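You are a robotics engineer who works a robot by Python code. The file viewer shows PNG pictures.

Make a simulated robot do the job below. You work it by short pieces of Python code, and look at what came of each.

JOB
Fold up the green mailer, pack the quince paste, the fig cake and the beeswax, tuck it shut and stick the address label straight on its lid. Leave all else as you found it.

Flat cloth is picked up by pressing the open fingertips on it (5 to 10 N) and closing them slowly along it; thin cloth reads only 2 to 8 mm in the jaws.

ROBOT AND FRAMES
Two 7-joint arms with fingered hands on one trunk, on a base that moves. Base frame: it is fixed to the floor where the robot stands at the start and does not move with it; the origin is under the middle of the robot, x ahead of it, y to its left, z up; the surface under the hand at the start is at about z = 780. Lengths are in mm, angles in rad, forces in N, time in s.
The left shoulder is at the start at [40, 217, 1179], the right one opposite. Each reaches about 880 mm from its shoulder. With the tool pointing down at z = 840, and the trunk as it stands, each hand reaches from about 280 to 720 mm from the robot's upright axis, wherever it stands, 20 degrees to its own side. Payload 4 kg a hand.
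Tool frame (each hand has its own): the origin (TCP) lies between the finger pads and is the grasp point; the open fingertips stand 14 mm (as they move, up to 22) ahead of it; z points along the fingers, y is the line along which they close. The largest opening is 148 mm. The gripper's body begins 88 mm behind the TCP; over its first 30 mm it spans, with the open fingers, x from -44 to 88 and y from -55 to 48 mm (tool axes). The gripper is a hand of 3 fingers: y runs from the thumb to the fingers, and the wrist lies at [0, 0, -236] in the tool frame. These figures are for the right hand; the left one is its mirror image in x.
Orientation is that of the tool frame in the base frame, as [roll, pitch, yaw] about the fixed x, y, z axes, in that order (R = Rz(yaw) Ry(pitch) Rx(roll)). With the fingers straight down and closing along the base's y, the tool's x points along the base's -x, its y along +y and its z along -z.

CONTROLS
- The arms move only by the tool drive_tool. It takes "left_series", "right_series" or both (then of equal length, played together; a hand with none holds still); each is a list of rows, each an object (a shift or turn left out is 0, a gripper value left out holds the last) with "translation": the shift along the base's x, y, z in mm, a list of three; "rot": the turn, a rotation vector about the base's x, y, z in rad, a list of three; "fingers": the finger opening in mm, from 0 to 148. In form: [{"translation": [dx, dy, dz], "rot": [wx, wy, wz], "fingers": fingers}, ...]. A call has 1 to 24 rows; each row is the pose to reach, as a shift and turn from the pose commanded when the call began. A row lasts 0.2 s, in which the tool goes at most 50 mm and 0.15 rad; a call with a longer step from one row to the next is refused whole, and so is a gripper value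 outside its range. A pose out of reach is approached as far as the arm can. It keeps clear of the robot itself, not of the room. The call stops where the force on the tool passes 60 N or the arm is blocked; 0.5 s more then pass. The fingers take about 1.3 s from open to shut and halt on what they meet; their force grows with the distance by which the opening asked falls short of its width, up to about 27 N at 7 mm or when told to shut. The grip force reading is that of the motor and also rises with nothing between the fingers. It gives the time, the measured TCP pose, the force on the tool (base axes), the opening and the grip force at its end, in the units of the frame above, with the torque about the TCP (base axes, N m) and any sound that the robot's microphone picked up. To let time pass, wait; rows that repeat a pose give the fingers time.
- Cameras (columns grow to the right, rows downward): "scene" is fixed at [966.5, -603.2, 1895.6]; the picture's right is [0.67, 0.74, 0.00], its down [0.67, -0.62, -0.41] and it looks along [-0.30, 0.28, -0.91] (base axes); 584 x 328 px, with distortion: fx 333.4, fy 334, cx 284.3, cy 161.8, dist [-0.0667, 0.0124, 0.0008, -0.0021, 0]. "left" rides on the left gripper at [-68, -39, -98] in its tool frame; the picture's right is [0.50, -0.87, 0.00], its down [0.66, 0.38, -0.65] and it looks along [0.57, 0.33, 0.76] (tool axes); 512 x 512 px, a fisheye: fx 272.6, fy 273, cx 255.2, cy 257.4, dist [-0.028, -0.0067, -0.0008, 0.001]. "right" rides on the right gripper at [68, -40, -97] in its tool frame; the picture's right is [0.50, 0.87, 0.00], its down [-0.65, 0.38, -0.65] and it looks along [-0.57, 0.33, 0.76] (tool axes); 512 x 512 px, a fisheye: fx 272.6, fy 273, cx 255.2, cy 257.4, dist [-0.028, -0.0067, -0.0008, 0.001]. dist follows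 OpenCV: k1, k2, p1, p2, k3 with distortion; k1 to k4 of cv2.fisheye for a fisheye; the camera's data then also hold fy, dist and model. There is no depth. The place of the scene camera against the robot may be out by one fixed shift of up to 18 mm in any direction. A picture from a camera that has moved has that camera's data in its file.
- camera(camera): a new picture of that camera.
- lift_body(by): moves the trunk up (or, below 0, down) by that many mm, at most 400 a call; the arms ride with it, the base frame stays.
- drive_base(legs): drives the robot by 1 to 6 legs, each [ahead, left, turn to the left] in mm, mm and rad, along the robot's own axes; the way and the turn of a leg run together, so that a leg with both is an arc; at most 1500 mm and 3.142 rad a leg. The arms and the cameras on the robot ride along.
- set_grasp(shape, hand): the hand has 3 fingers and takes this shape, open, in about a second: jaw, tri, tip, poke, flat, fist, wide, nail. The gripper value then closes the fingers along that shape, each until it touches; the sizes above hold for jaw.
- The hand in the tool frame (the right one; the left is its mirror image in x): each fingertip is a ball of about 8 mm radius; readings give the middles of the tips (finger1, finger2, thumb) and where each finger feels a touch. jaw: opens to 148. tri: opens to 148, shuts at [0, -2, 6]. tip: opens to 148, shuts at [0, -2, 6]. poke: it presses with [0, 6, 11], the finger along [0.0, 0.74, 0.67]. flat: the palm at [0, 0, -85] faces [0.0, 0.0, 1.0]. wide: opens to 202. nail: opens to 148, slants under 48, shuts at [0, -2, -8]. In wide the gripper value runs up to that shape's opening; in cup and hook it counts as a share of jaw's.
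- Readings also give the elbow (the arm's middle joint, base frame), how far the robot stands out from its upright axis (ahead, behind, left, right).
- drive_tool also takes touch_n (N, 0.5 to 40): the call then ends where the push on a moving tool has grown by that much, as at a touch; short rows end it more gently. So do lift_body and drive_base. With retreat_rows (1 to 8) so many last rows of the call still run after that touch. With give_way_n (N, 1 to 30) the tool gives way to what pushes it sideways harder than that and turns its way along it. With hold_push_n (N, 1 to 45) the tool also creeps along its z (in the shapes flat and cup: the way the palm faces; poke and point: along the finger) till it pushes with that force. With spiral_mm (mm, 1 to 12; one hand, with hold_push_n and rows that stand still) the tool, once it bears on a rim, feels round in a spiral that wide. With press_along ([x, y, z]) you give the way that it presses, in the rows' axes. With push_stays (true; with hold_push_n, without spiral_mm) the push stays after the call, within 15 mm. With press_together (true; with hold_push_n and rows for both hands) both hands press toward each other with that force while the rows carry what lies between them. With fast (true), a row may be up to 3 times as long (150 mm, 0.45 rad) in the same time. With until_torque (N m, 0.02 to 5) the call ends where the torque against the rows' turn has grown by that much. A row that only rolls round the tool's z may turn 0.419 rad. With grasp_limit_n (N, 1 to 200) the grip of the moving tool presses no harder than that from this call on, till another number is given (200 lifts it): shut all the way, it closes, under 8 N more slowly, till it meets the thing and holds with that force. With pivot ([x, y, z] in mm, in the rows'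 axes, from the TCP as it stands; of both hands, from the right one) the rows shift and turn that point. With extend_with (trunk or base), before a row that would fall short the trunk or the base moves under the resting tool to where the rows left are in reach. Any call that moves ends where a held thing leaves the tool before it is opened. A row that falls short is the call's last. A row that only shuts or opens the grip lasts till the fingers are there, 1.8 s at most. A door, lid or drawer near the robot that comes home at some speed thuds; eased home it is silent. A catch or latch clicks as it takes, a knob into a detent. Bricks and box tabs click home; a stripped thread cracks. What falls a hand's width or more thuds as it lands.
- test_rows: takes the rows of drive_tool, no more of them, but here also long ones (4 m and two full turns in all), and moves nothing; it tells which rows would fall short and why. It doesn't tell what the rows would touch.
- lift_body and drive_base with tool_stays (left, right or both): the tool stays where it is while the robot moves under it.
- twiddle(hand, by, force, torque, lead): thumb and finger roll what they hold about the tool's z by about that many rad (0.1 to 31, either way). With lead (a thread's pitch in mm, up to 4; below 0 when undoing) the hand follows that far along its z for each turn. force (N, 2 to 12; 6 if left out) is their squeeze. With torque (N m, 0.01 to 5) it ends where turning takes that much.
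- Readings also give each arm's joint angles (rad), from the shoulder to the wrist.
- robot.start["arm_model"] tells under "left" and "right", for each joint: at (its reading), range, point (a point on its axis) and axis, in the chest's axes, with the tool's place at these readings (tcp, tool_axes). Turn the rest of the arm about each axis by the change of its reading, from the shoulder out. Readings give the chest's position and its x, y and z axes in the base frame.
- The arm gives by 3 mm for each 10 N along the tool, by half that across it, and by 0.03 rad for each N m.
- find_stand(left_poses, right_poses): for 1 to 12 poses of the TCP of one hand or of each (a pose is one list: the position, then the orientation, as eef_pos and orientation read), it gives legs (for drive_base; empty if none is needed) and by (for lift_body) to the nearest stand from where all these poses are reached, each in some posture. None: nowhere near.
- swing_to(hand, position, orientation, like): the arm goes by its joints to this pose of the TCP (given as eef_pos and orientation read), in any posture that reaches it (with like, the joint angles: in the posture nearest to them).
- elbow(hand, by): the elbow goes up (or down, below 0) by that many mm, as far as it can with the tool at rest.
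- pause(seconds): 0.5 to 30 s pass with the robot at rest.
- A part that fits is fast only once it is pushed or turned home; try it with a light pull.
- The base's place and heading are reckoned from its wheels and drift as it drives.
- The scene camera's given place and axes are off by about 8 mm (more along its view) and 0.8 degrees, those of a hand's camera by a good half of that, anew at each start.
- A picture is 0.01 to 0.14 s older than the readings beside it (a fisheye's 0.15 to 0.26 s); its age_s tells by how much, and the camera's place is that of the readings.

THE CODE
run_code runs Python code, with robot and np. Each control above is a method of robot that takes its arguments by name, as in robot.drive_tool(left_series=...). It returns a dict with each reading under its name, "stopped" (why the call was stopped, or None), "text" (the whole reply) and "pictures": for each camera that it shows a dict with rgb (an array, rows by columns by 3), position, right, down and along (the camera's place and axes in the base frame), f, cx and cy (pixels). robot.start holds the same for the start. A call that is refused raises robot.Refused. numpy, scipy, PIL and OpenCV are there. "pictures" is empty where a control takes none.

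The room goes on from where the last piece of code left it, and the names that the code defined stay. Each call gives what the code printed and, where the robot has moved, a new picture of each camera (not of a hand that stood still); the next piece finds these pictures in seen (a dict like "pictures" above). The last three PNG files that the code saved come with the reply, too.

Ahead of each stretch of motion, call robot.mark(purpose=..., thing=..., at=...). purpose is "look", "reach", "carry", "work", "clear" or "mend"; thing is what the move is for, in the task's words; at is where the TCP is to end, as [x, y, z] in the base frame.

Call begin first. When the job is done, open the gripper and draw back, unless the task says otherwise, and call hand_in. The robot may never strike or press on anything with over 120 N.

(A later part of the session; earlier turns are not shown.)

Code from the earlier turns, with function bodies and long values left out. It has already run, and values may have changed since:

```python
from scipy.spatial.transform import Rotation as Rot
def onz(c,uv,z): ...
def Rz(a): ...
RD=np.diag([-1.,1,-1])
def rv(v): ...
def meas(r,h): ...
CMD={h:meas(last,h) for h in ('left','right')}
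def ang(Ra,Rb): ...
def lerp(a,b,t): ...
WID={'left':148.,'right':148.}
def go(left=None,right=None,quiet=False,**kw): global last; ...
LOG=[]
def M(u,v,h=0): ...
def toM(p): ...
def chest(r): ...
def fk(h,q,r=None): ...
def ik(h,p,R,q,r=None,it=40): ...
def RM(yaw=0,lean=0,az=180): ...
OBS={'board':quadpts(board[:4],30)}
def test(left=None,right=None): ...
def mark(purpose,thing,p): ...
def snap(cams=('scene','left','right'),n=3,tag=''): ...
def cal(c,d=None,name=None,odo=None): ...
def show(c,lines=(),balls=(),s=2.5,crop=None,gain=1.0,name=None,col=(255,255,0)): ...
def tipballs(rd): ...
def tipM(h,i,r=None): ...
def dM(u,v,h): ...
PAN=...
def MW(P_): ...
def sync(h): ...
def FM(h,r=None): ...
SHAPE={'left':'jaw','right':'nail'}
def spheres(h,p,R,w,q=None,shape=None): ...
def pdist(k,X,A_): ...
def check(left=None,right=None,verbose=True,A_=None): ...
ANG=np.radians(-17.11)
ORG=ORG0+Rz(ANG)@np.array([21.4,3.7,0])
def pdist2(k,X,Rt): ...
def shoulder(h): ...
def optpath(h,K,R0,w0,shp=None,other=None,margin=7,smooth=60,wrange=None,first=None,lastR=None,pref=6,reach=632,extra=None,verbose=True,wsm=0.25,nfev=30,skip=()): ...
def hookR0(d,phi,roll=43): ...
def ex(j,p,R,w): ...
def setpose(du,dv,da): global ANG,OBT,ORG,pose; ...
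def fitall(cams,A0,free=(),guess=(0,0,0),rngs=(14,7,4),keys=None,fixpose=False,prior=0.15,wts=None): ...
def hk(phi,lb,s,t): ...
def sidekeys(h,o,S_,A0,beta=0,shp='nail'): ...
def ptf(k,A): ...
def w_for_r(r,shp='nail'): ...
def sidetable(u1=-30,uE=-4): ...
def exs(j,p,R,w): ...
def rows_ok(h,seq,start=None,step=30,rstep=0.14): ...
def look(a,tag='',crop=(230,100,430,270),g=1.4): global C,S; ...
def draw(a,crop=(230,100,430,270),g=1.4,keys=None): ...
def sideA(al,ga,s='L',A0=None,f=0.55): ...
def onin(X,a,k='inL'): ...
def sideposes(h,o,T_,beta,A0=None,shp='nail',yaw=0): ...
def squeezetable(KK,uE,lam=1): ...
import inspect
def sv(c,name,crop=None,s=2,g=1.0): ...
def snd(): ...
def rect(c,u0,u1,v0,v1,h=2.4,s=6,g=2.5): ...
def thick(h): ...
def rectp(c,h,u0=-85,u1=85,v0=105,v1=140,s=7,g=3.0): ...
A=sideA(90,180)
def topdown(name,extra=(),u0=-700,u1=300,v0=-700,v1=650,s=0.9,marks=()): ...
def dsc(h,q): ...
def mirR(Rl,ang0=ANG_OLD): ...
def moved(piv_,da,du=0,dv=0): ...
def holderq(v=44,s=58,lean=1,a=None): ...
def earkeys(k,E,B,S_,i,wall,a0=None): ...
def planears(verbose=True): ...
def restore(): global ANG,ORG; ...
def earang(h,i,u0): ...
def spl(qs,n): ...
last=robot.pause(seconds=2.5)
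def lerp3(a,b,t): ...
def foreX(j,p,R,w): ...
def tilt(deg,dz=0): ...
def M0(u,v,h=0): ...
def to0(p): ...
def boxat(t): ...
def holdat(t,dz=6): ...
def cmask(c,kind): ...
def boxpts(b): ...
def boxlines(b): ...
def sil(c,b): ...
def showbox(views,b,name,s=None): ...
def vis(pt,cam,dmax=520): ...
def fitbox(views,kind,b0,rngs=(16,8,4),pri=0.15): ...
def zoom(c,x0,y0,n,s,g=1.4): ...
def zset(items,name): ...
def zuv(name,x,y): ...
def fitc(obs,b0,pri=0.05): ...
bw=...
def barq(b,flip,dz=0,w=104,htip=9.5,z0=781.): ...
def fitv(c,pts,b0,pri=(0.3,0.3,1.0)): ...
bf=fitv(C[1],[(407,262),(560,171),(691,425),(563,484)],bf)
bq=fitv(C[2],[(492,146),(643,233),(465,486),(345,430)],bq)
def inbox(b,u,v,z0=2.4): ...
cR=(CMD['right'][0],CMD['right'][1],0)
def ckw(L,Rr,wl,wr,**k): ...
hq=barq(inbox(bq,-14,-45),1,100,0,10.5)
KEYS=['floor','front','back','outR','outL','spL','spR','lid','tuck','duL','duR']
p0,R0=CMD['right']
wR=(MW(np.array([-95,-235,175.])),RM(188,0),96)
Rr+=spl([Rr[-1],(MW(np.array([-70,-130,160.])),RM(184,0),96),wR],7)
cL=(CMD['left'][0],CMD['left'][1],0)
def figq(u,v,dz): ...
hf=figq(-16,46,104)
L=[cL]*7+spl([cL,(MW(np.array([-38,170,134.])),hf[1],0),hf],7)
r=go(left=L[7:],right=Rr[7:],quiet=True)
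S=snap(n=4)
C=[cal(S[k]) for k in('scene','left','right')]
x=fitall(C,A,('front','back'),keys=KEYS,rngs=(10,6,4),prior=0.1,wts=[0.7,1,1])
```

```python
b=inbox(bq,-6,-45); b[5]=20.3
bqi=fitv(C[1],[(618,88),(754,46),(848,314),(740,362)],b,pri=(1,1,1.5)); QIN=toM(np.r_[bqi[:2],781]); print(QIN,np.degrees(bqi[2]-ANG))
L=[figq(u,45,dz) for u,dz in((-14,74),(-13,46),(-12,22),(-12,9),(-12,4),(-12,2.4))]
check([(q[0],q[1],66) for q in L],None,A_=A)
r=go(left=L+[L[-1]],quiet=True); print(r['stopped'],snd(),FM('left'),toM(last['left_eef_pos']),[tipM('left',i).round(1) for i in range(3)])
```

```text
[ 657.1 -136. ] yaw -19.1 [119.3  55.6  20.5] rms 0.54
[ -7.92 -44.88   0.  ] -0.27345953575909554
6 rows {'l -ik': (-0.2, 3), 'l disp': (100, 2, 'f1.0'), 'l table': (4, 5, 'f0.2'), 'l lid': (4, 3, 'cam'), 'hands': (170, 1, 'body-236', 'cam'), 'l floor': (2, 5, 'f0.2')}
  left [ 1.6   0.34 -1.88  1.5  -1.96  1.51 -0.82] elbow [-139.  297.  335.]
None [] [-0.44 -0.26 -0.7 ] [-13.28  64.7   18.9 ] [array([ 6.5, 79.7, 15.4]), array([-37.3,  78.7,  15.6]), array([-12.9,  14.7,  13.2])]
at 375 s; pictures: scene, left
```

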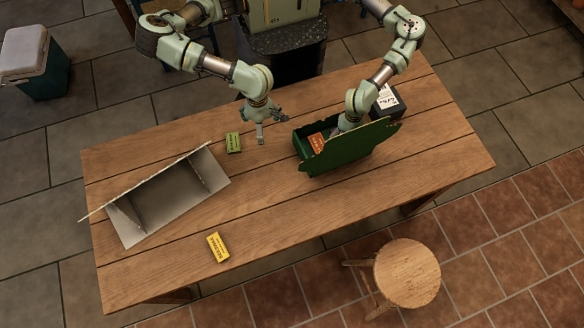

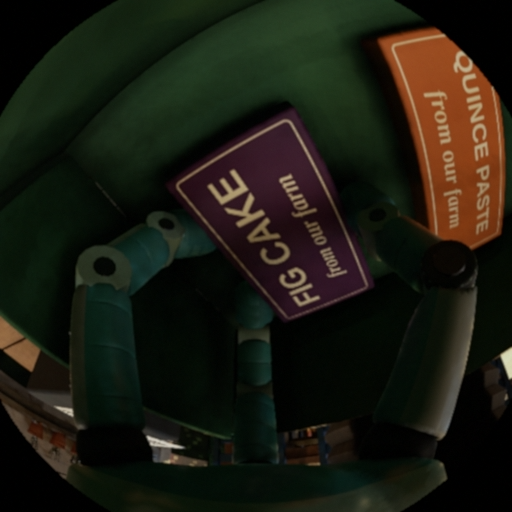

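```python
S=snap(n=8); C=[cal(S[k]) for k in('scene','left','right')]
sv(S['left'],'l9.png',(40,130,200,290),6,4)
sv(S['scene'],'s9.png',(100,0,440,130),4,1.8)
print(last['text'][-420:])
for z in (0,781):
    print(z,[to0(onz(C[0],np.array(uv,float),z)).round().tolist() for uv in((167,70),(212,56),(132,40),(232,100),(322,74))])
print(to0(np.array([164.6,81.4,781])))
```

```text
0.696, -2.211, 1.923, -1.604, 1.468, -1.175]
right_elbow: [274.9, -425.9, 1272.1]
left joints allow a turn about the tool's z of: [2.269, -4.189]
trunk travel left (down, up): [-285.0, 221.0]
robot x, y, heading: [164.6, 81.4, -0.368]
stands out: [626.0, 276.0, 390.0, 511.0]
chest position: [168.0, 80.5, 1114.5]
chest axes: [[0.9319, -0.3627, -0.005], [0.3627, 0.9319, 0.0007], [0.0044, -0.0024, 1.0]]
stops so far: 2
0 [[-1446.0, -491.0, -781.0], [-1446.0, -149.0, -781.0], [-1841.0, -677.0, -781.0], [-1017.0, -133.0, -781.0], [-989.0, 538.0, -781.0]]
781 [[-720.0, -411.0, 0.0], [-720.0, -207.0, 0.0], [-954.0, -521.0, 0.0], [-465.0, -198.0, 0.0], [-449.0, 200.0, 0.0]]
[-661.96   77.86    0.  ]
at 375 s; pictures: l9.png, s9.png
```

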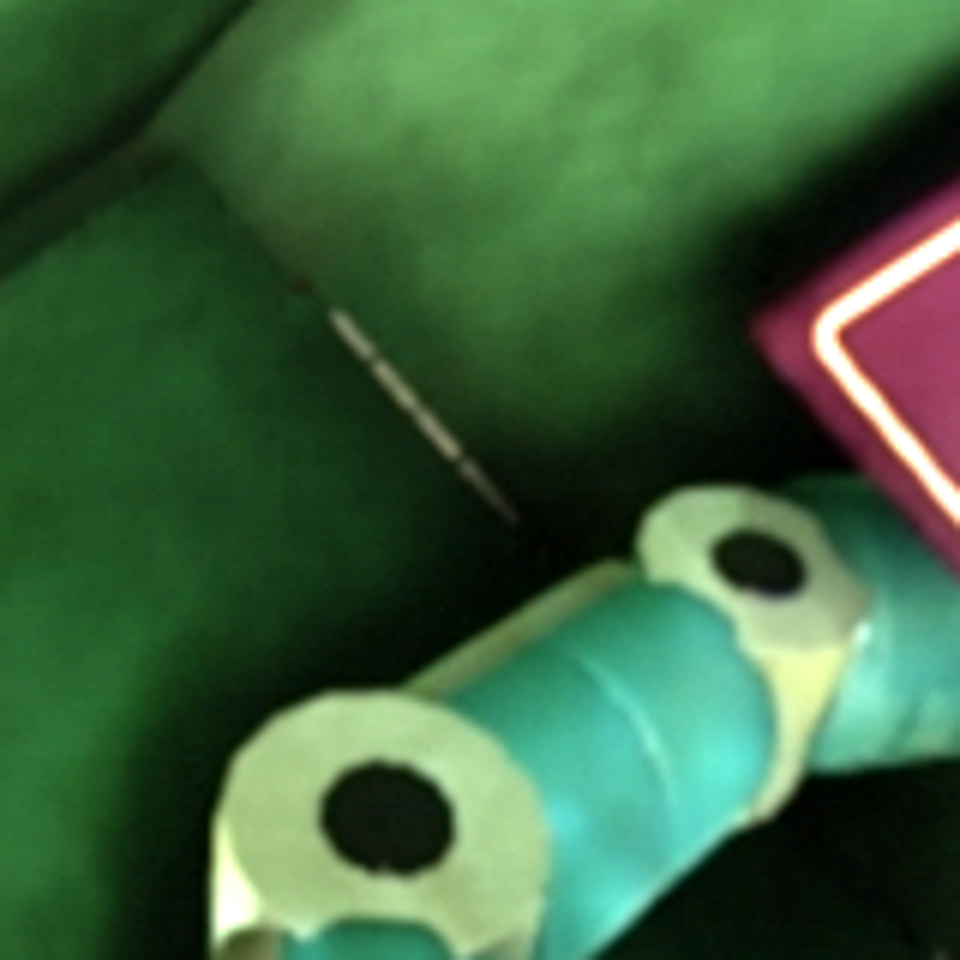

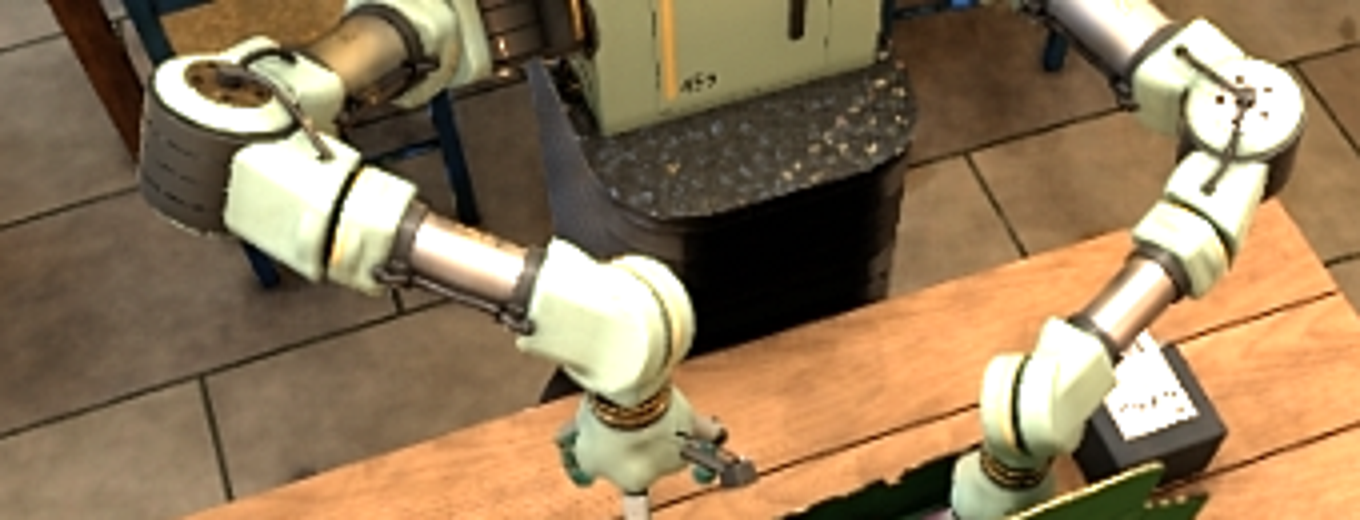

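```python
P=np.array([(530,62),(560,120),(590,180),(620,203),(660,218),(700,218),(780,195),(860,172),(900,152),(915,125),(915,100),(900,60)],float)/4+[100,0]-0.4
bx=np.array([164.6,81.4,0]); Qb=Rz(0.368)
for z in (900,930,960,990):
    print(z,[(Qb@(onz(C[0],uv,z)-bx))[:2].round().astype(int).tolist() for uv in P])
E_=np.array([(190,518),(540,403),(900,298),(1150,228)],float)/4+[100,0]-0.4
print('edge',[(Qb@(onz(C[0],uv,781)-bx))[:2].round().astype(int).tolist() for uv in E_])
print('wax',Qb@(np.r_[bw[:2],0]-bx),'box',Qb@(ORG-bx))
B=(OBS['board']-bx)@Qb.T; top=B[B[:,2]>1030]; print('stand top',top[top[:,1].argmax()].round(),top[top[:,1].argmin()].round())
print(robot.start['text'][:1500])
```

```text
900 [[-128, -154], [-37, -149], [52, -145], [91, -127], [124, -96], [138, -59], [138, 26], [138, 113], [127, 162], [99, 191], [66, 206], [8, 215]]
930 [[-95, -159], [-6, -155], [80, -151], [118, -133], [150, -104], [163, -68], [164, 15], [164, 99], [153, 147], [125, 176], [94, 190], [37, 199]]
960 [[-62, -165], [24, -161], [108, -157], [145, -140], [176, -111], [189, -76], [189, 4], [189, 85], [179, 132], [152, 160], [122, 173], [66, 182]]
990 [[-28, -171], [55, -167], [136, -164], [172, -147], [202, -119], [215, -85], [215, -7], [215, 72], [205, 117], [179, 144], [149, 157], [96, 165]]
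edge [[212, -627], [207, -262], [215, 137], [222, 438]]
wax [ 751.85 -491.12    0.  ] box [543.8   19.51 781.  ]
stand top [ 495. -385. 1037.] [ 598. -787. 1037.]
time_s: 0.0
left_eef_pos: [569.2, 208.3, 1057.0]
left_orientation: [-3.141, 0.0, -3.141]
left_wrist_force: [0.7, -0.4, -0.6]
left_ft_torque: [-0.01, 0.01, 0.0]
left_width: 148.2
left_grip_force: 0.0
left_shape: jaw
left_fingertips: [[-71.2, 41.5, 5.6], [71.1, 41.3, 5.6], [0.3, -82.4, 5.2]]
left_joint angles: [1.861, 0.569, -1.698, 1.386, -2.009, 2.014, -1.429]
left_elbow: [352.9, 388.2, 1266.4]
right_eef_pos: [407.4, -197.2, 1043.0]
right_orientation: [3.141, -0.001, -3.141]
right_wrist_force: [0.8, 0.1, 0.9]
right_ft_torque: [0.03, 0.01, -0.01]
right_width: 148.0
right_grip_force: 0.0
right_shape: jaw
right_fingertips: [[71.1, 40.8, 5.2], [-70.7, 41.0, 6.2], [0.1, -81.5, 5.6]]
right_joint angles: [1.635, 0.784, -1.29, 2.117, -2.201, 2.3, 2.096]
right_elbow: [319.5, -454.0, 1206.0]
trunk travel left (down, up): [-350.0, 156.0]
robot x, y, heading: [-0.9, 2.5, 0.001]
stands out: [664.0, 276.0, 460.0, 525.0]
chest position: [5.9, -0.4, 1178.6]
chest axes: [[1.0, 0.0, -0.0048], [0.0, 1.0, 0.0002], [0.0048, -0.0002, 1.0]]
at 375 s; pictures: none, as the robot has not moved
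```

```python
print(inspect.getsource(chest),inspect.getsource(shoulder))
H0=-0.368; B0=np.array([164.6,81.4,0])
def MR(x,y,h=0): return B0+Rz(H0)@np.array([x,y,0.])+[0,0,781+h]
def toR(p): return (np.asarray(p)-B0-[0,0,781])@Rz(H0)
real=last
def fake(x,y,th,dz=0):
    r=dict(real); o=MR(x,y); r['chest position']=[o[0],o[1],real['chest position'][2]+dz]; r['chest axes']=Rz(H0+th).T.tolist(); return r
qw=barq(bw,1,0,84,9.6); qw0=barq(bw,0,0,84,9.6)
bin_=inbox(bw,-8,-45); 
for x,y,th in((-22,-330,85),(-22,-400,85),(-30,-300,80)):
    q=np.array(real['right_joint angles'])
    for t in np.linspace(0,1,9)[1:]:
        last=fake(x*t,y*t,np.radians(th)*t); q,e1,e2=ik('right',*CMD['right'],q)
    print('==',x,y,th,q.round(2),e1); last['right_joint angles']=q.tolist()
    cur=(*CMD['right'],96); hov=barq(bw,1,75,90,9.6)
    Rr=spl([cur,(MR(600,-290,165),cur[1],92),hov],12)+[qw]
    check(None,Rr)
    Rr+=[hov]+spl([hov,(MR(600,-270,165),cur[1],66),(MR(500,-110,160),cur[1],66),barq(bin_,1,110,66)],14)+[barq(bin_,1,21,66)]
    sv_=CMD['left']; CMD['left']=(MR(-200,200,300),sv_[1]); check(None,Rr,A_=A); CMD['left']=sv_
last=real
```

```text
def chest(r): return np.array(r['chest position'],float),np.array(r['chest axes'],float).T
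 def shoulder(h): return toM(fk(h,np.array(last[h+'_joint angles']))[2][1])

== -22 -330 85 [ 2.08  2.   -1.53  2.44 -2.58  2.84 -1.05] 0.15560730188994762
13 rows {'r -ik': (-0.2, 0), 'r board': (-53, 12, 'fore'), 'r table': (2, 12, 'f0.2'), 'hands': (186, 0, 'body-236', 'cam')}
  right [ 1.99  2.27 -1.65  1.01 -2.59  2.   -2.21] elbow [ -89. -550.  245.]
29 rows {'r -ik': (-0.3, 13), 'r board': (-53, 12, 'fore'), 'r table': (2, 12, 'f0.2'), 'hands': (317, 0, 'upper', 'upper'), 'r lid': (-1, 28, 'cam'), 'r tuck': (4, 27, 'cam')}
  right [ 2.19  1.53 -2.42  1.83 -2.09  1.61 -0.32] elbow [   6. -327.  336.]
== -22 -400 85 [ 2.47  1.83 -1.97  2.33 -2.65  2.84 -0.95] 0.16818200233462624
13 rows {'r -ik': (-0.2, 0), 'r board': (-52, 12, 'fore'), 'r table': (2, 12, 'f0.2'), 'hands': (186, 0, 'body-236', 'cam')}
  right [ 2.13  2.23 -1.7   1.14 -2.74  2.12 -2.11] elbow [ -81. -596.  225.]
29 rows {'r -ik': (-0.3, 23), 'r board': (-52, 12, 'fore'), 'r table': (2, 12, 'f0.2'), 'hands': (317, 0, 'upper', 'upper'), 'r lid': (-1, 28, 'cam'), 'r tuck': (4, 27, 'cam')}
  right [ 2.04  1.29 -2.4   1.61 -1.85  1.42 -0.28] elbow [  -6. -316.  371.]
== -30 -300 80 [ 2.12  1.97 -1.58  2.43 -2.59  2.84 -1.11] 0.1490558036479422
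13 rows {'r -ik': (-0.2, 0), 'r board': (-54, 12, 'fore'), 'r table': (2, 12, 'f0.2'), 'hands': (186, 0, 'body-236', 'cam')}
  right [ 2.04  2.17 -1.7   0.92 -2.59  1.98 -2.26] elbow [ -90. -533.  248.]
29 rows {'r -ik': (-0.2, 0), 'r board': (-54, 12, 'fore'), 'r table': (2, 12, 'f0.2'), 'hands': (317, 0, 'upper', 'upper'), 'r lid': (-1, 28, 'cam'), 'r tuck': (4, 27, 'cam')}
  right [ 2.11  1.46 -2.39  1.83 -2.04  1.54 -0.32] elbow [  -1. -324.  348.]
at 375 s; pictures: none, as the robot has not moved
```

```python
def simreach(h,x,y,th,dz,park,flip,via,verbose=True):
    global last
    sg=1 if h=='left' else -1; q=np.array(real[h+'_joint angles']); last=real
    Rp=Rz(H0+np.radians(park[3]))@RD; pk=(MR(*park[:3]),Rp,90)
    for a in spl([(*meas(real,h),90),(meas(real,h)[0]+[0,0,130],meas(real,h)[1],90),pk],10): q,e1,e2=ik(h,a[0],a[1],q)
    T=Rz(np.radians(th)); pk2=(MR(x,y)+T@(pk[0]-MR(0,0))+[0,0,dz],T@Rp,90)
    last=fake(x,y,np.radians(th),dz); last[h+'_joint angles']=q.tolist()
    hov=barq(bw,flip,75,90,9.6); seq=spl([pk2,(MR(*via),lerp(pk2,hov,0.6)[1],90),hov],16)+[barq(bw,flip,40,86,9.6),barq(bw,flip,0,84,9.6)]
    oh='left' if h=='right' else 'right'; sv_=CMD[oh]; CMD[oh]=(MR(-400,0,300),sv_[1])
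    print('==',h,x,y,th,dz,'start',toR(pk2[0]).round(),'rot %.0f'%np.degrees(ang(pk2[1],hov[1])))
    check(**{h:seq}); CMD[oh]=sv_; last=real
simreach('right',-22,-400,85,80,(430,-200,175,188),1,(560,-230,190))
simreach('right',-22,-480,85,80,(430,-200,175,150),1,(560,-240,190))
simreach('left',-28,-330,-80,0,(330,300,320,40),0,(560,-470,330))
simreach('left',-28,-330,-80,80,(330,300,250,40),0,(560,-470,340))
simreach('left',-28,-260,-80,40,(330,300,290,40),0,(560,-440,340))
```

```text
== right -22 -400 85 80 start [215.  11. 255.] rot 82
18 rows {'r -ik': (-0.2, 3), 'r table': (2, 17, 'f0.2'), 'hands': (220, 0, 'fore', 'cam'), 'r board': (-47, 17, 'fore')}
  right [ 2.37  2.28 -1.83  1.02 -2.84  1.98 -2.14] elbow [ -87. -570.  255.]
== right -22 -480 85 80 start [215. -69. 255.] rot 44
18 rows {'r -ik': (-0.3, 4), 'r table': (2, 17, 'f0.2'), 'hands': (239, 0, 'fore', 'f2.0'), 'r board': (-48, 17, 'fore')}
  right [ 2.46  2.21 -2.01  1.1  -2.8   1.98 -1.95] elbow [ -74. -622.  254.]
== left -28 -330 -80 0 start [ 325. -603.  320.] rot 51
18 rows {'l -ik': (-210.0, 7), 'l table': (2, 17, 'f0.2'), 'hands': (317, 0, 'upper', 'upper'), 'l board': (53, 17, 'upper')}
  left [ 1.37  1.56 -1.7   1.07 -1.86  1.53 -0.94] elbow [   0. -313.  324.]
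== left -28 -330 -80 80 start [ 325. -603.  330.] rot 51
18 rows {'l -ik': (-147.0, 5), 'l table': (2, 17, 'f0.2'), 'hands': (317, 0, 'upper', 'upper'), 'l board': (63, 8, 'f1.2')}
  left [ 1.43  1.44 -2.14  0.94 -1.45  1.18 -0.93] elbow [  -1. -352.  388.]
== left -28 -260 -80 40 start [ 325. -533.  330.] rot 51
18 rows {'l -ik': (-115.0, 7), 'l table': (2, 17, 'f0.2'), 'hands': (317, 0, 'upper', 'upper'), 'l board': (65, 17, 'fore')}
  left [ 1.15  1.33 -1.49  0.82 -1.85  1.5  -0.96] elbow [  -4. -319.  330.]
at 375 s; pictures: none, as the robot has not moved
```

```python
def basepath(wps,n=6):
    o=[]
    for a,b in zip(wps,wps[1:]): o+=[np.array(a,float)+(np.array(b,float)-a)*t for t in np.linspace(0,1,n+1)[1:]]
    return o
def simstay(stay,wps,yaw=8):
    global last
    h='left'; q=np.array(real[h+'_joint angles']); last=real; st=(MR(*stay),Rz(H0+np.radians(yaw))@RD,90); m=meas(real,h)
    for a in spl([(*m,90),(m[0]+[0,0,110],m[1],90),st],10): q,e1,e2=ik(h,a[0],a[1],q)
    out=[]; pr,Rr_=meas(real,'right'); qr=np.array(real['right_joint angles']); mb=1e9; mh=1e9
    for j,(x,y,th) in enumerate(basepath(wps)):
        last=fake(x,y,np.radians(th)); q,e1,e2=ik(h,st[0],st[1],q); T=Rz(np.radians(th))
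        Sr=spheres('right',MR(x,y)+T@(pr-MR(0,0)),T@Rr_,96,qr); Sl=spheres(h,st[0],st[1],90,q)
        mb=min(mb,(np.linalg.norm(Sr[:,None,:3]-OBS['board'][None],axis=2).min(1)-Sr[:,3]).min()); mh=min(mh,(np.linalg.norm(Sr[:,None,:3]-Sl[None,:,:3],axis=2)-Sr[:,None,3]-Sl[None,:,3]).min())
        if j%6==5: print('  ',(x,y,th),q.round(2),round(e1,1),'elbow',toR(fk(h,q)[2][3]).round())
    print('  R-board %.0f R-L %.0f'%(mb,mh)); last[h+'_joint angles']=q.tolist()
    hov=barq(bw,0,75,90,9.6); seq=spl([st,(MR(600,-290,150),lerp(st,hov,0.6)[1],90),hov],14)+[barq(bw,0,40,86,9.6),barq(bw,0,0,84,9.6)]
    sv_=CMD['right']; CMD['right']=(MR(-400,-800,300),sv_[1]); check(left=seq,A_=A); CMD['right']=sv_; last=real
print(toR(real['right_eef_pos']),toR(real['left_eef_pos']))
for stay,wps in(((455,-15,140),[(0,0,0),(-66,-40,0),(-66,-190,-55),(-28,-250,-80)]),((455,-15,140),[(0,0,0),(-66,-40,0),(-66,-230,-50),(-38,-310,-72)])):
    print(stay); simstay(stay,wps)
```

```text
[ 458.67 -222.81  175.1 ] [527.96  83.63  18.9 ]
(455, -15, 140)
   (np.float64(-66.0), np.float64(-40.0), np.float64(0.0)) [ 1.8   0.22 -1.81  1.45 -1.84  1.7  -0.77] 0.0 elbow [323. 229. 411.]
   (np.float64(-66.0), np.float64(-190.0), np.float64(-55.0)) [ 2.02  2.08 -1.63  2.27 -2.57  2.58 -1.31] 0.1 elbow [327. 208. 267.]
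   (np.float64(-28.0), np.float64(-250.0), np.float64(-80.0)) [ 1.85  2.55 -1.21  2.31 -2.81  2.84 -2.01] 143.7 elbow [368.  67. 264.]
  R-board 37 R-L 83
16 rows {'l -ik': (-128.4, 0), 'l table': (2, 15, 'f0.2'), 'hands': (317, 0, 'upper', 'upper'), 'l board': (68, 15, 'upper')}
  left [ 1.84  1.29 -2.46  0.85 -1.47  1.39 -0.94] elbow [  -4. -327.  345.]
(455, -15, 140)
   (np.float64(-66.0), np.float64(-40.0), np.float64(0.0)) [ 1.8   0.22 -1.81  1.45 -1.84  1.7  -0.77] 0.0 elbow [323. 229. 411.]
   (np.float64(-66.0), np.float64(-230.0), np.float64(-50.0)) [ 2.04  2.04 -1.66  2.21 -2.58  2.57 -1.41] 0.1 elbow [304. 194. 269.]
   (np.float64(-38.0), np.float64(-310.0), np.float64(-72.0)) [ 1.85  2.55 -1.26  2.14 -2.84  2.83 -2.16] 102.0 elbow [311.  59. 263.]
  R-board 33 R-L 83
16 rows {'l -ik': (-76.7, 0), 'l table': (2, 15, 'f0.2'), 'hands': (317, 0, 'upper', 'upper'), 'l board': (59, 15, 'fore')}
  left [ 1.78  1.19 -2.41  0.84 -1.45  1.38 -1.  ] elbow [ -15. -339.  346.]
at 375 s; pictures: none, as the robot has not moved
```

```python
seen_=[]
for L_ in LOG:
    o=L_['read'].get('robot x, y, heading')
    if o and (not seen_ or np.abs(np.array(o[:2])-seen_[-1][1][:2]).max()>3): seen_.append((L_['read']['time_s'],o))
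print(seen_)
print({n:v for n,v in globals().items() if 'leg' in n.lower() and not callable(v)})
import linecache
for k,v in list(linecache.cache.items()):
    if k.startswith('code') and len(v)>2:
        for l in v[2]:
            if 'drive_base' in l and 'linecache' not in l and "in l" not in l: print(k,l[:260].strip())
```

```text
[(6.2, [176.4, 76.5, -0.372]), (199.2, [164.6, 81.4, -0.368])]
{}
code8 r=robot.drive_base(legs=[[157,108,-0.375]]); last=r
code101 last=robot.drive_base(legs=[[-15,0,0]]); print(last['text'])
at 375 s; pictures: none, as the robot has not moved
```

```python
def legs_for(wps):
    o=[]
    for a,b in zip(wps,wps[1:]):
        d=np.radians(b[2]-a[2]); n=(Rz(-np.radians(a[2]))@np.r_[b[0]-a[0],b[1]-a[1],0])[:2]
        V=np.eye(2) if abs(d)<1e-6 else np.array([[np.sin(d),-(1-np.cos(d))],[1-np.cos(d),np.sin(d)]])/d
        o.append([float(round(x,1)) for x in np.linalg.solve(V,n)]+[float(round(d,4))])
    return o
def legclear(start,legs):
    x,y,th=start[0],start[1],np.radians(start[2]); m=1e9
    for a,l,d in legs:
        for k in range(50):
            v=Rz(th+d/100)@np.array([a,l,0])/50; x+=v[0]; y+=v[1]; th+=d/50
            if abs(th)>0.15: m=min(m,208-(x+198*abs(np.cos(th))+175*abs(np.sin(th))))
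    return round(m,1),round(x,1),round(y,1),round(np.degrees(th),1)
def odo(): o=last['robot x, y, heading']; p=toR([o[0],o[1],781]); return (p[0],p[1],np.degrees(o[2]-H0))
WA=[(0,0,0),(-50,-25,-6),(-72,-100,-28),(-66,-185,-52)]; lA=legs_for(WA); print(lA,legclear(WA[0],lA))
p0,R0=CMD['left']; st=(MR(455,-15,140),Rz(H0+np.radians(8))@RD,90)
L=[(p0+dM(0,0,-1.2),R0,0),(p0+dM(0,-1,-1.2),R0,82),(p0+dM(0,-2,-1.2),R0,90),(p0+dM(0,-2,12),R0,92),(p0+dM(-1,-2,45),R0,92),(p0+dM(-6,-3,82),R0,92)]
L+=spl([L[-1],(p0+dM(-25,-25,112),R0,92),st],5)
check([(q[0],q[1],max(q[2],66)) for q in L],None,A_=A)
mark('clear','fig cake',st[0])
r=go(left=L,quiet=True); print(r['stopped'],snd(),FM('left'))
S=snap(n=3); C=[cal(S[k]) for k in('scene','left','right')]; PRE=S
```

```text
[[-48.6, -27.6, -0.1047], [0.9, -78.6, -0.384], [59.7, -61.7, -0.4189]] (np.float64(7.8), np.float64(-65.9), np.float64(-185.0), np.float64(-52.0))
11 rows {'l -ik': (-0.2, 0), 'l disp': (99, 3, 'f1.0'), 'l table': (3, 0, 'f0.2'), 'l floor': (1, 0, 'f0.2'), 'l lid': (4, 0, 'cam'), 'hands': (73, 10, 'f2.0', 'f2.1'), 'l front': (9, 2, 'f1.1')}
  left [ 1.8   0.19 -1.75  1.68 -1.87  1.69 -0.49] elbow [-140.  241.  413.]
None [] [0.19 0.06 0.2 ]
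at 379 s; pictures: scene, left
```

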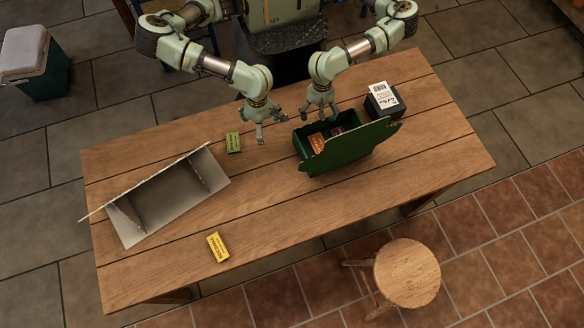

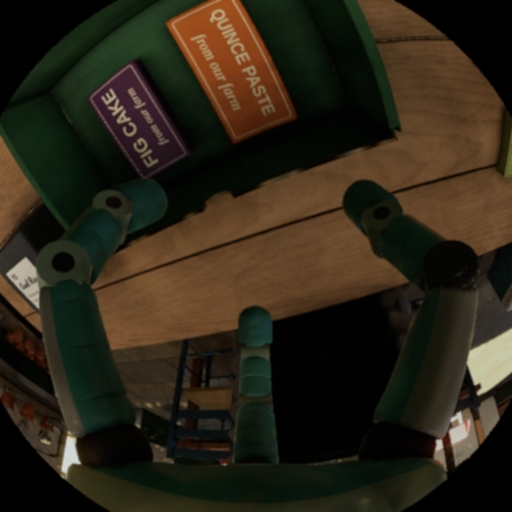

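```python
real=last; simstay((455,-15,140),WA)
mark('reach','beeswax',barq(bw,0,0,84,9.6)[0])
last=robot.drive_base(legs=lA,tool_stays='left'); print(last['stopped'],snd(),odo(),toR(last['left_eef_pos']),toR(last['right_eef_pos']),last['left_joint angles'],toR(last['left_elbow']),last['time_s'])
```

```text
(np.float64(-50.0), np.float64(-25.0), np.float64(-6.0)) [ 1.81  0.34 -1.81  1.61 -1.86  1.69 -0.62] 0.3 elbow [360. 245. 413.]
   (np.float64(-72.0), np.float64(-100.0), np.float64(-28.0)) [ 1.95  1.05 -1.95  1.99 -1.96  1.76 -0.59] 0.0 elbow [374. 251. 402.]
   (np.float64(-66.0), np.float64(-185.0), np.float64(-52.0)) [ 2.09  1.99 -1.72  2.26 -2.55  2.56 -1.25] 0.0 elbow [336. 215. 270.]
  R-board 42 R-L 88
16 rows {'l -ik': (-84.3, 15), 'l table': (2, 15, 'f0.2'), 'hands': (317, 0, 'upper', 'upper'), 'l board': (22, 15, 'fore')}
  left [ 1.55  0.43 -2.38  0.34 -1.16  1.37 -1.06] elbow [-114. -279.  307.]
None [] (np.float64(-67.59353464998102), np.float64(-185.21731580368456), np.float64(-51.508905782261)) [453.29 -10.96 139.  ] [  46.99 -682.81  176.6 ] [2.002, 2.002, -1.646, 2.279, -2.478, 2.494, -1.208] [330.08 222.44 277.1 ] 387.5
at 387 s; pictures: scene, right
```

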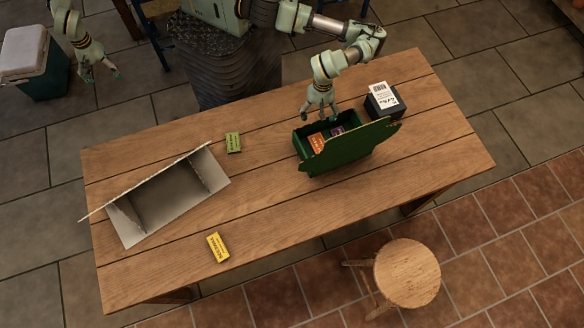

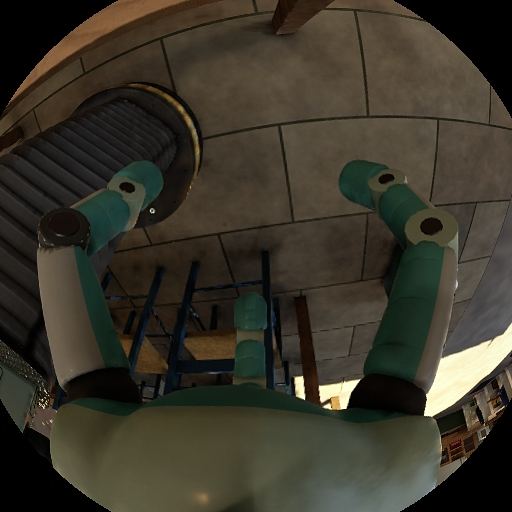

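```python
sync('left'); sync('right'); real=last
cur=(*CMD['left'],92); hov=barq(bw,0,75,90,9.6)
st2=(MR(610,-300,145),lerp(cur,hov,0.7)[1],90)
L=spl([cur,(MR(505,-175,145),lerp(cur,hov,0.3)[1],90),st2],9)
check(L,None,A_=A); test(L)
o=odo(); WB=[o,(-52,-235,-68),(-28,-270,-80)]; lB=legs_for(WB); print(lB,legclear(o,lB))
q=np.array(real['left_joint angles'])
for a in L: q,e1,e2=ik('left',a[0],a[1],q)
for x,y,th in basepath(WB,3):
    last=fake(x,y,np.radians(th)); q,e1,e2=ik('left',st2[0],st2[1],q); Sl=spheres('left',st2[0],st2[1],90,q)
    print(q.round(2),round(e1,1),toR(fk('left',q)[2][3]).round(),(np.linalg.norm(Sl[:,None,:3]-OBS['board'][None],axis=2).min(1)-Sl[:,3]).min().round(),min((pdist(k,toM(Sl[:,:3]),A)[0]-Sl[:,3]).min() for k in PAN).round())
last['left_joint angles']=q.tolist(); check(spl([st2,hov],7)+[barq(bw,0,0,84,9.6)],None,A_=A); last=real
```

```text
9 rows {'l -ik': (-0.1, 0), 'l table': (127, 0, 'f2.2'), 'hands': (317, 0, 'upper', 'upper'), 'l board': (103, 7, 'body-122')}
  left [ 1.99  1.02 -2.09  1.4  -1.87  1.75 -0.72] elbow [-61. -68. 405.]
every row is in reach
left fingertips at the last pose, as now bent (base frame): [[673.0, -402.0, 921.0], [583.0, -385.0, 921.0], [614.0, -471.0, 921.0]]
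[[51.0, -11.6, -0.2878], [40.3, 13.4, -0.2094]] (np.float64(14.1), np.float64(-28.0), np.float64(-269.9), np.float64(-80.0))
[ 2.1   1.22 -2.16  1.52 -1.96  1.81 -0.71] 0.0 [493. -47. 394.] 103.0 90.0
[ 2.27  1.43 -2.22  1.64 -2.13  1.97 -0.76] 0.0 [500. -43. 366.] 103.0 79.0
[ 2.41  1.68 -2.17  1.74 -2.46  2.31 -0.97] 0.0 [502. -52. 310.] 103.0 67.0
[ 2.33  1.83 -1.96  1.81 -2.7   2.56 -1.16] 0.0 [503. -63. 278.] 103.0 65.0
[ 2.17  1.96 -1.74  1.88 -2.81  2.69 -1.29] 0.1 [501. -70. 265.] 103.0 67.0
[ 2.05  2.08 -1.59  1.93 -2.84  2.74 -1.35] 0.1 [496. -75. 261.] 103.0 71.0
8 rows {'l -ik': (-0.2, 0), 'l board': (67, 7, 'upper'), 'l table': (2, 7, 'f0.2'), 'hands': (317, 0, 'upper', 'upper')}
  left [ 1.93  1.35 -2.49  0.92 -1.54  1.4  -0.93] elbow [  -1. -323.  345.]
at 387 s; pictures: scene
```

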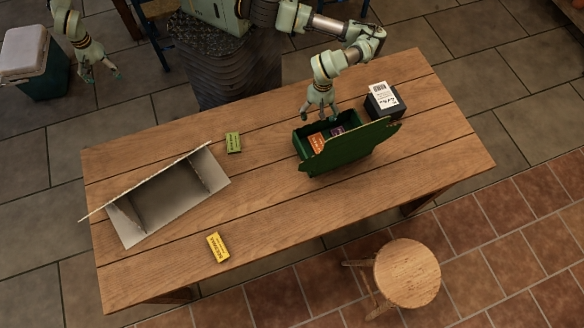

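```python
st2=(MR(648,-352,135),lerp(cur,hov,0.8)[1],90)
L=spl([cur,(MR(510,-180,145),lerp(cur,hov,0.3)[1],90),st2],11)
check(L,None,A_=A)
r=go(left=L,quiet=True); print(r['stopped'],toR(last['left_eef_pos']),toR(last['left_elbow']))
o=odo(); WB=[o,(-54,-240,-66),(-32,-285,-78)]; lB=legs_for(WB); print(lB,legclear(o,lB))
if not r['stopped']:
    last=robot.drive_base(legs=lB,tool_stays='left'); print(last['stopped'],snd(),odo(),toR(last['left_eef_pos']),last['left_joint angles'],toR(last['left_elbow']),last['time_s'])
sync('left'); sync('right')
cur=(*CMD['left'],90); L=spl([cur,hov],6); check(L+[barq(bw,0,0,84,9.6)],None); test(L+[barq(bw,0,0,84,9.6)])
```

```text
11 rows {'l -ik': (-0.2, 10), 'l table': (121, 10, 'f2.2'), 'hands': (317, 0, 'upper', 'upper'), 'l board': (94, 8, 'body-122')}
  left [ 1.87  0.82 -2.07  1.04 -1.79  1.74 -0.87] elbow [ -64. -143.  397.]
None [ 646.08 -355.58  135.5 ] [ 491.73 -118.43  377.8 ]
[[54.0, -16.8, -0.2529], [49.7, 7.0, -0.2094]] (np.float64(14.1), np.float64(-32.0), np.float64(-285.0), np.float64(-78.0))
None [] (np.float64(-28.38653220480812), np.float64(-279.9554335771774), np.float64(-77.86496435827888)) [ 647.24 -347.2   135.  ] [1.911, 1.923, -1.607, 1.752, -2.534, 2.379, -1.093] [ 512.74 -112.04  294.2 ] 395.6
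7 rows {'l -ik': (-0.1, 3), 'l table': (2, 6, 'f0.2'), 'hands': (317, 0, 'upper', 'upper'), 'l board': (60, 6, 'upper')}
  left [ 1.68  1.38 -2.05  0.94 -1.78  1.53 -0.94] elbow [   0. -313.  322.]
every row is in reach
left fingertips at the last pose, as now bent (base frame): [[740.0, -620.0, 791.0], [650.0, -604.0, 791.0], [681.0, -691.0, 791.0]]
at 396 s; pictures: scene, right, left
```

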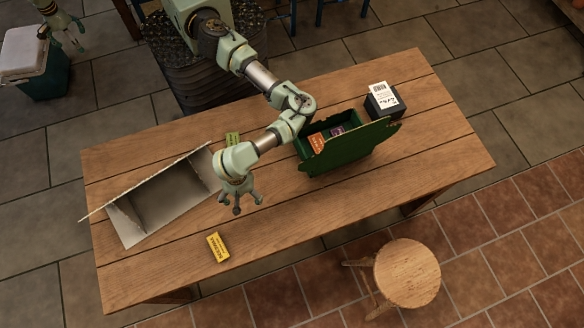

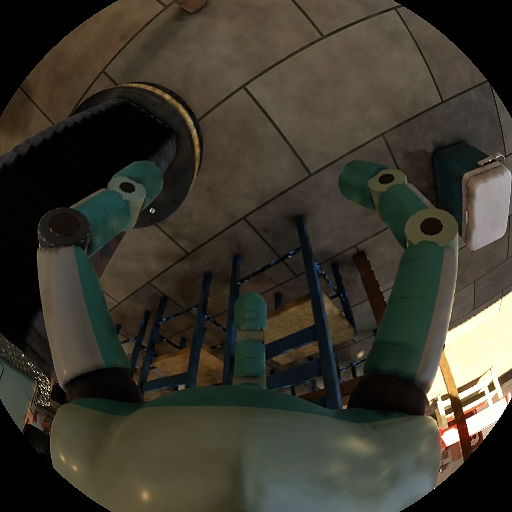

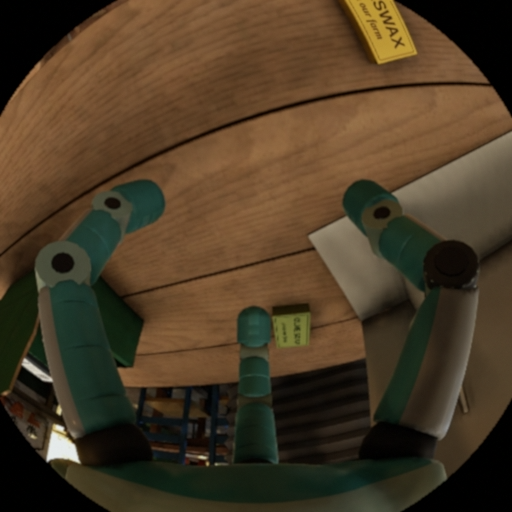

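```python
S=snap(('scene','left'),n=3); c=cal(S['left'])
pn=[toR(onz(c,np.array(uv,float),781+15.2)) for uv in((416,54),(377,63))]; pm=[toR(boxpts(bw)[i]) for i in(6,7)]; print(pn,pm)
dd=np.mean(pn,0)-np.mean(pm,0); print('drift',dd)
bw2=bw.copy(); bw2[:2]+=(Rz(H0)@dd)[:2]
hov=barq(bw2,0,62,90,9.6); L=spl([cur,hov],6)
r=go(left=L,quiet=True); print(r['stopped'],toR(last['left_elbow'])); sync('left'); check([barq(bw2,0,0,84,9.6)],None)
S=snap(('scene','left'),n=4); c=cal(S['left']); show(c,boxlines(bw2),tipballs(last),s=2,name='b4.png',gain=1.3)
show(cal(S['scene']),boxlines(bw),tipballs(last),s=6,crop=(150,130,300,280),name='a4.png',gain=1.2)
```

```text
[array([ 710.22, -508.87,   15.2 ]), array([ 704.  , -468.24,   15.2 ])] [array([ 709.01, -521.36,   15.21]), array([ 700.7 , -479.6 ,   15.21])]
drift [ 2.26 11.92 -0.01]
None [ 556.4  -268.09  336.8 ]
1 rows {'l -ik': (-0.0, 0), 'l board': (67, 0, 'upper'), 'l table': (2, 0, 'f0.2'), 'hands': (317, 0, 'upper', 'upper')}
  left [ 1.63  1.41 -1.98  0.96 -1.8   1.53 -0.95] elbow [   1. -303.  323.]
at 397 s; pictures: scene, left, b4.png, a4.png
```

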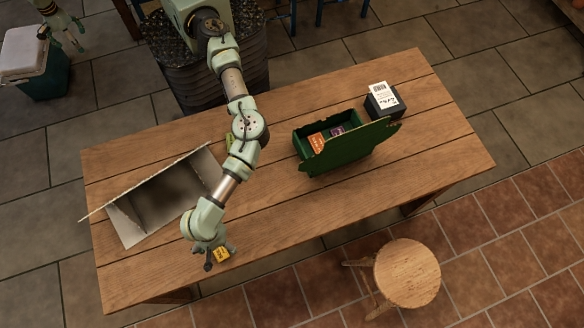

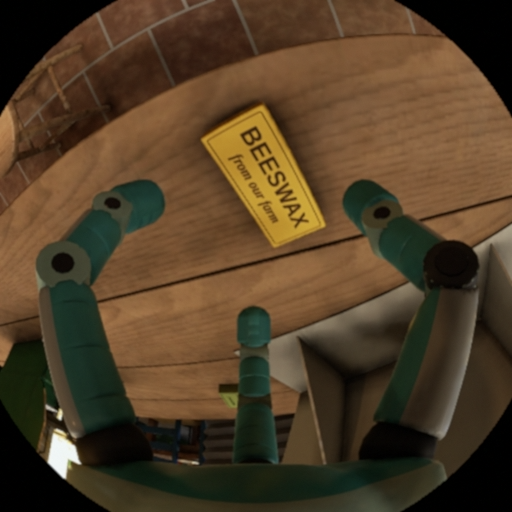

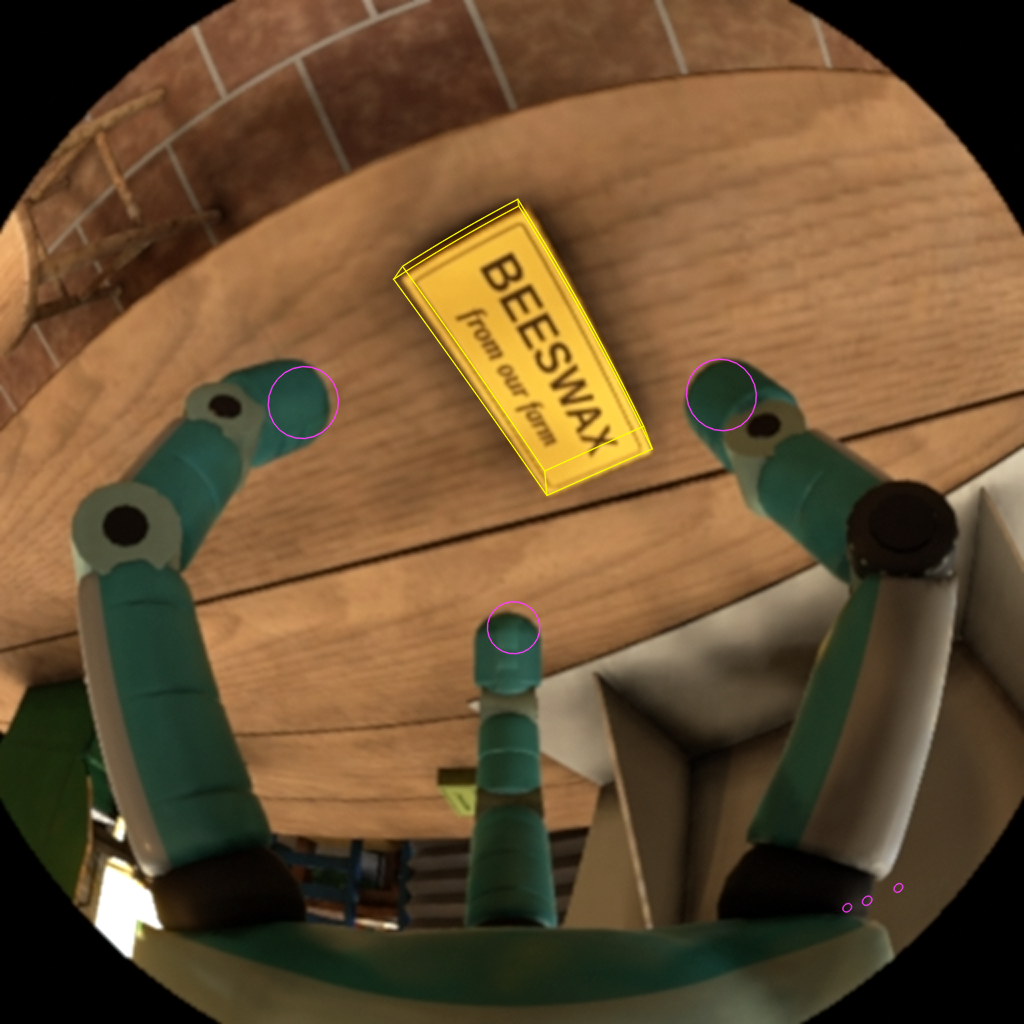

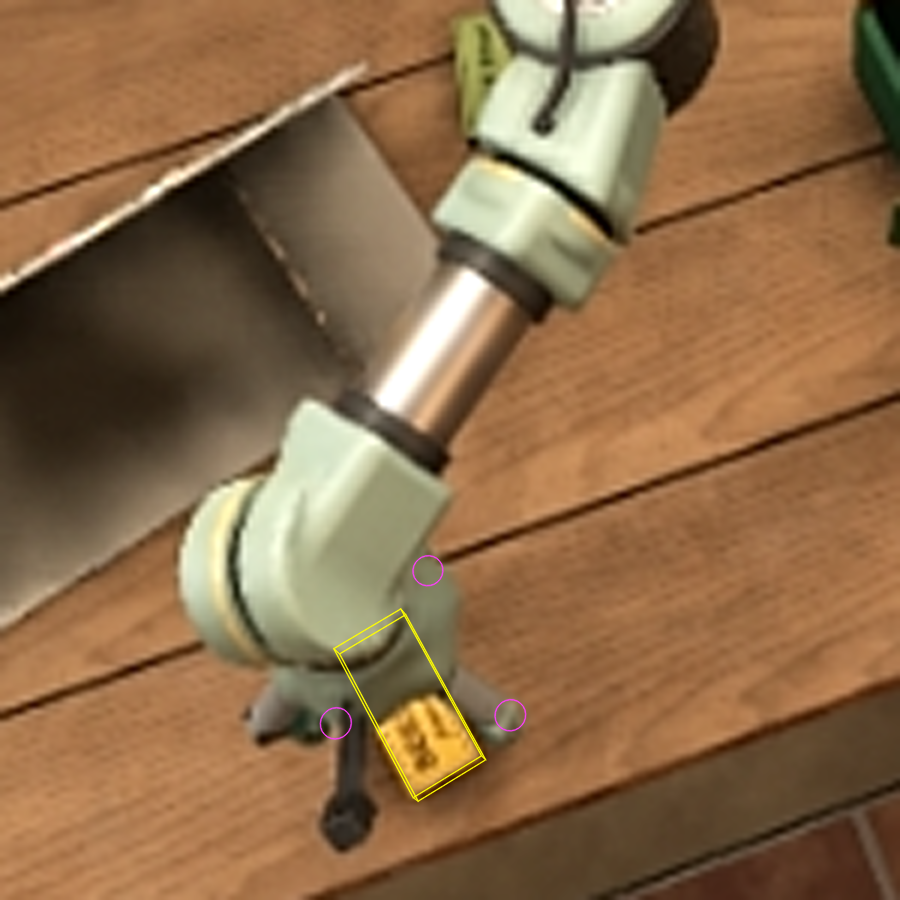

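```python
bw2=fitv(c,[(402,279),(527,205),(651,448),(551,493)],bw2)
L=[barq(bw2,0,dz,w,10.2) for dz,w in((42,88),(22,86),(9,84),(2,84),(0,84))]
r=go(left=L,quiet=True); print(r['stopped'],FM('left'),[tipM('left',i)[2].round(1) for i in range(3)])
r=go(left=[(CMD['left'][0],CMD['left'][1],0)]*3,quiet=True,grasp_limit_n=11); print(r['stopped'],last['left_width'],last['left_grip_force'],last['left_touch'],last['left_fingertips'],FM('left'))
cL=(CMD['left'][0],CMD['left'][1],0); st3=(MR(640,-345,140),Rz(H0+np.radians(7))@RD,0)
L=spl([cL,(cL[0]+[0,0,35],cL[1],0),(cL[0]+dM(-25,35,95),cL[1],0),st3],8)
check([(q[0],q[1],55) for q in L],None)
if all(t is not None for t in last['left_touch']):
    mark('carry','beeswax',M(-8,-28,37))
    r=go(left=L,quiet=True); print(r['stopped'],snd(),FM('left'),last['left_width'],last['left_fingertips'])
```

```text
[ 694.9 -638.4] yaw -10.4 [94.5 41.8 15.1] rms 0.63
None [ 1.05 -0.28  0.  ] [np.float64(10.4), np.float64(10.9), np.float64(10.1)]
None 50.2 11.1 [[-21.5, 11.3, 4.5], [20.4, 11.5, 4.2], [0.6, -30.7, 6.2]] [[-22.3, 15.7, 4.6], [20.6, 16.1, 3.7], [-0.2, -36.5, 6.1]] [-0.13  0.06  0.22]
8 rows {'l -ik': (-0.1, 2), 'l board': (73, 0, 'upper'), 'l table': (32, 0, 'f0.2'), 'hands': (317, 0, 'upper', 'upper')}
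  left [ 1.94  1.93 -1.62  1.78 -2.55  2.41 -1.17] elbow [ -34. -128.  293.]
None [] [-0.13  0.69 -0.6 ] 50.5 [[-21.7, 16.1, 3.0], [20.1, 15.6, 3.3], [-0.2, -36.5, 6.1]]
at 403 s; pictures: scene, left
```

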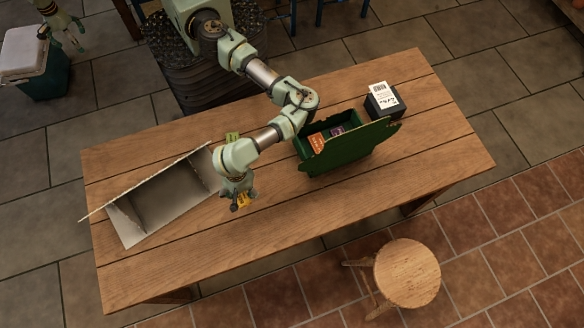

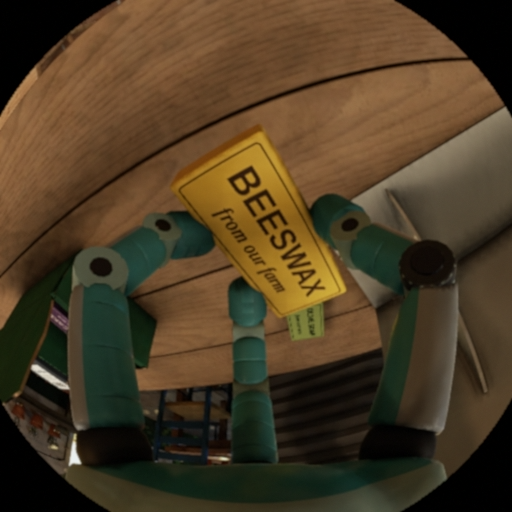

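```python
import inspect
print(odo(), ORG, ANG, A)
```

```text
(np.float64(-28.42250721033674), np.float64(-279.862128706044), np.float64(-77.86496435827888)) [679.01 -96.02 781.  ] -0.32826424873035026 {'floor': 0.0, 'front': np.float64(87.41024407948413), 'back': np.float64(86.83624480214712), 'lid': 0.0, 'tuck': 0.0, 'feL': 90, 'beL': 90.0, 'outL': 90, 'spL': 90, 'inL': 90, 'duL': 1.0, 'feR': 90, 'beR': 90, 'outR': 90, 'spR': 90, 'inR': 90, 'duR': 0.0}
at 403 s; pictures: none, as the robot has not moved
```

```python
print(toR(CMD['left'][0]),toR(CMD['right'][0]),WID,SHAPE)
print(bw2, [k for k in OBS])
```

```text
[ 640. -345.  140.] [-147.91 -780.79  176.4 ] {'left': 0.0, 'right': 96.0} {'left': 'jaw', 'right': 'jaw'}
[ 694.93 -638.42   -0.18   94.54   41.78   15.12] ['board', 'disp']
at 403 s; pictures: none, as the robot has not moved
```

```python
o=odo()
WBr=[o,(-54,-240,-66),(-66,-185,-52)]
lg=legs_for(WBr); print(lg,legclear(o,lg))
print(Rot.from_matrix(Rz(-H0)@CMD['left'][1]@RD.T).as_euler('xyz',degrees=True))
print(toR(OBS['board']).min(0).round(),toR(OBS['board']).max(0).round())
S=snap(tag='ret0')
sv(S['scene'],'ret0s.png',s=2.5,g=1.2); sv(S['left'],'ret0l.png',s=1.5,g=1.2)
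print(last['left_width'],last.get('left_grip force'), [k for k in last if k.startswith('left')])
```

```text
[[-45.9, -12.0, 0.2071], [-53.5, 18.1, 0.2443]] (np.float64(13.4), np.float64(-66.0), np.float64(-185.0), np.float64(-52.0))
[0. 0. 7.]
[ 356. -822.   -1.] [ 598. -385.  256.]
50.5 None ['left_eef_pos', 'left_orientation', 'left_wrist_force', 'left_ft_torque', 'left_width', 'left_grip_force', 'left_shape', 'left_fingertips', 'left_touch', 'left_joint angles', 'left_elbow', "left joints allow a turn about the tool's z of"]
at 403 s; pictures: ret0s.png, ret0l.png
```

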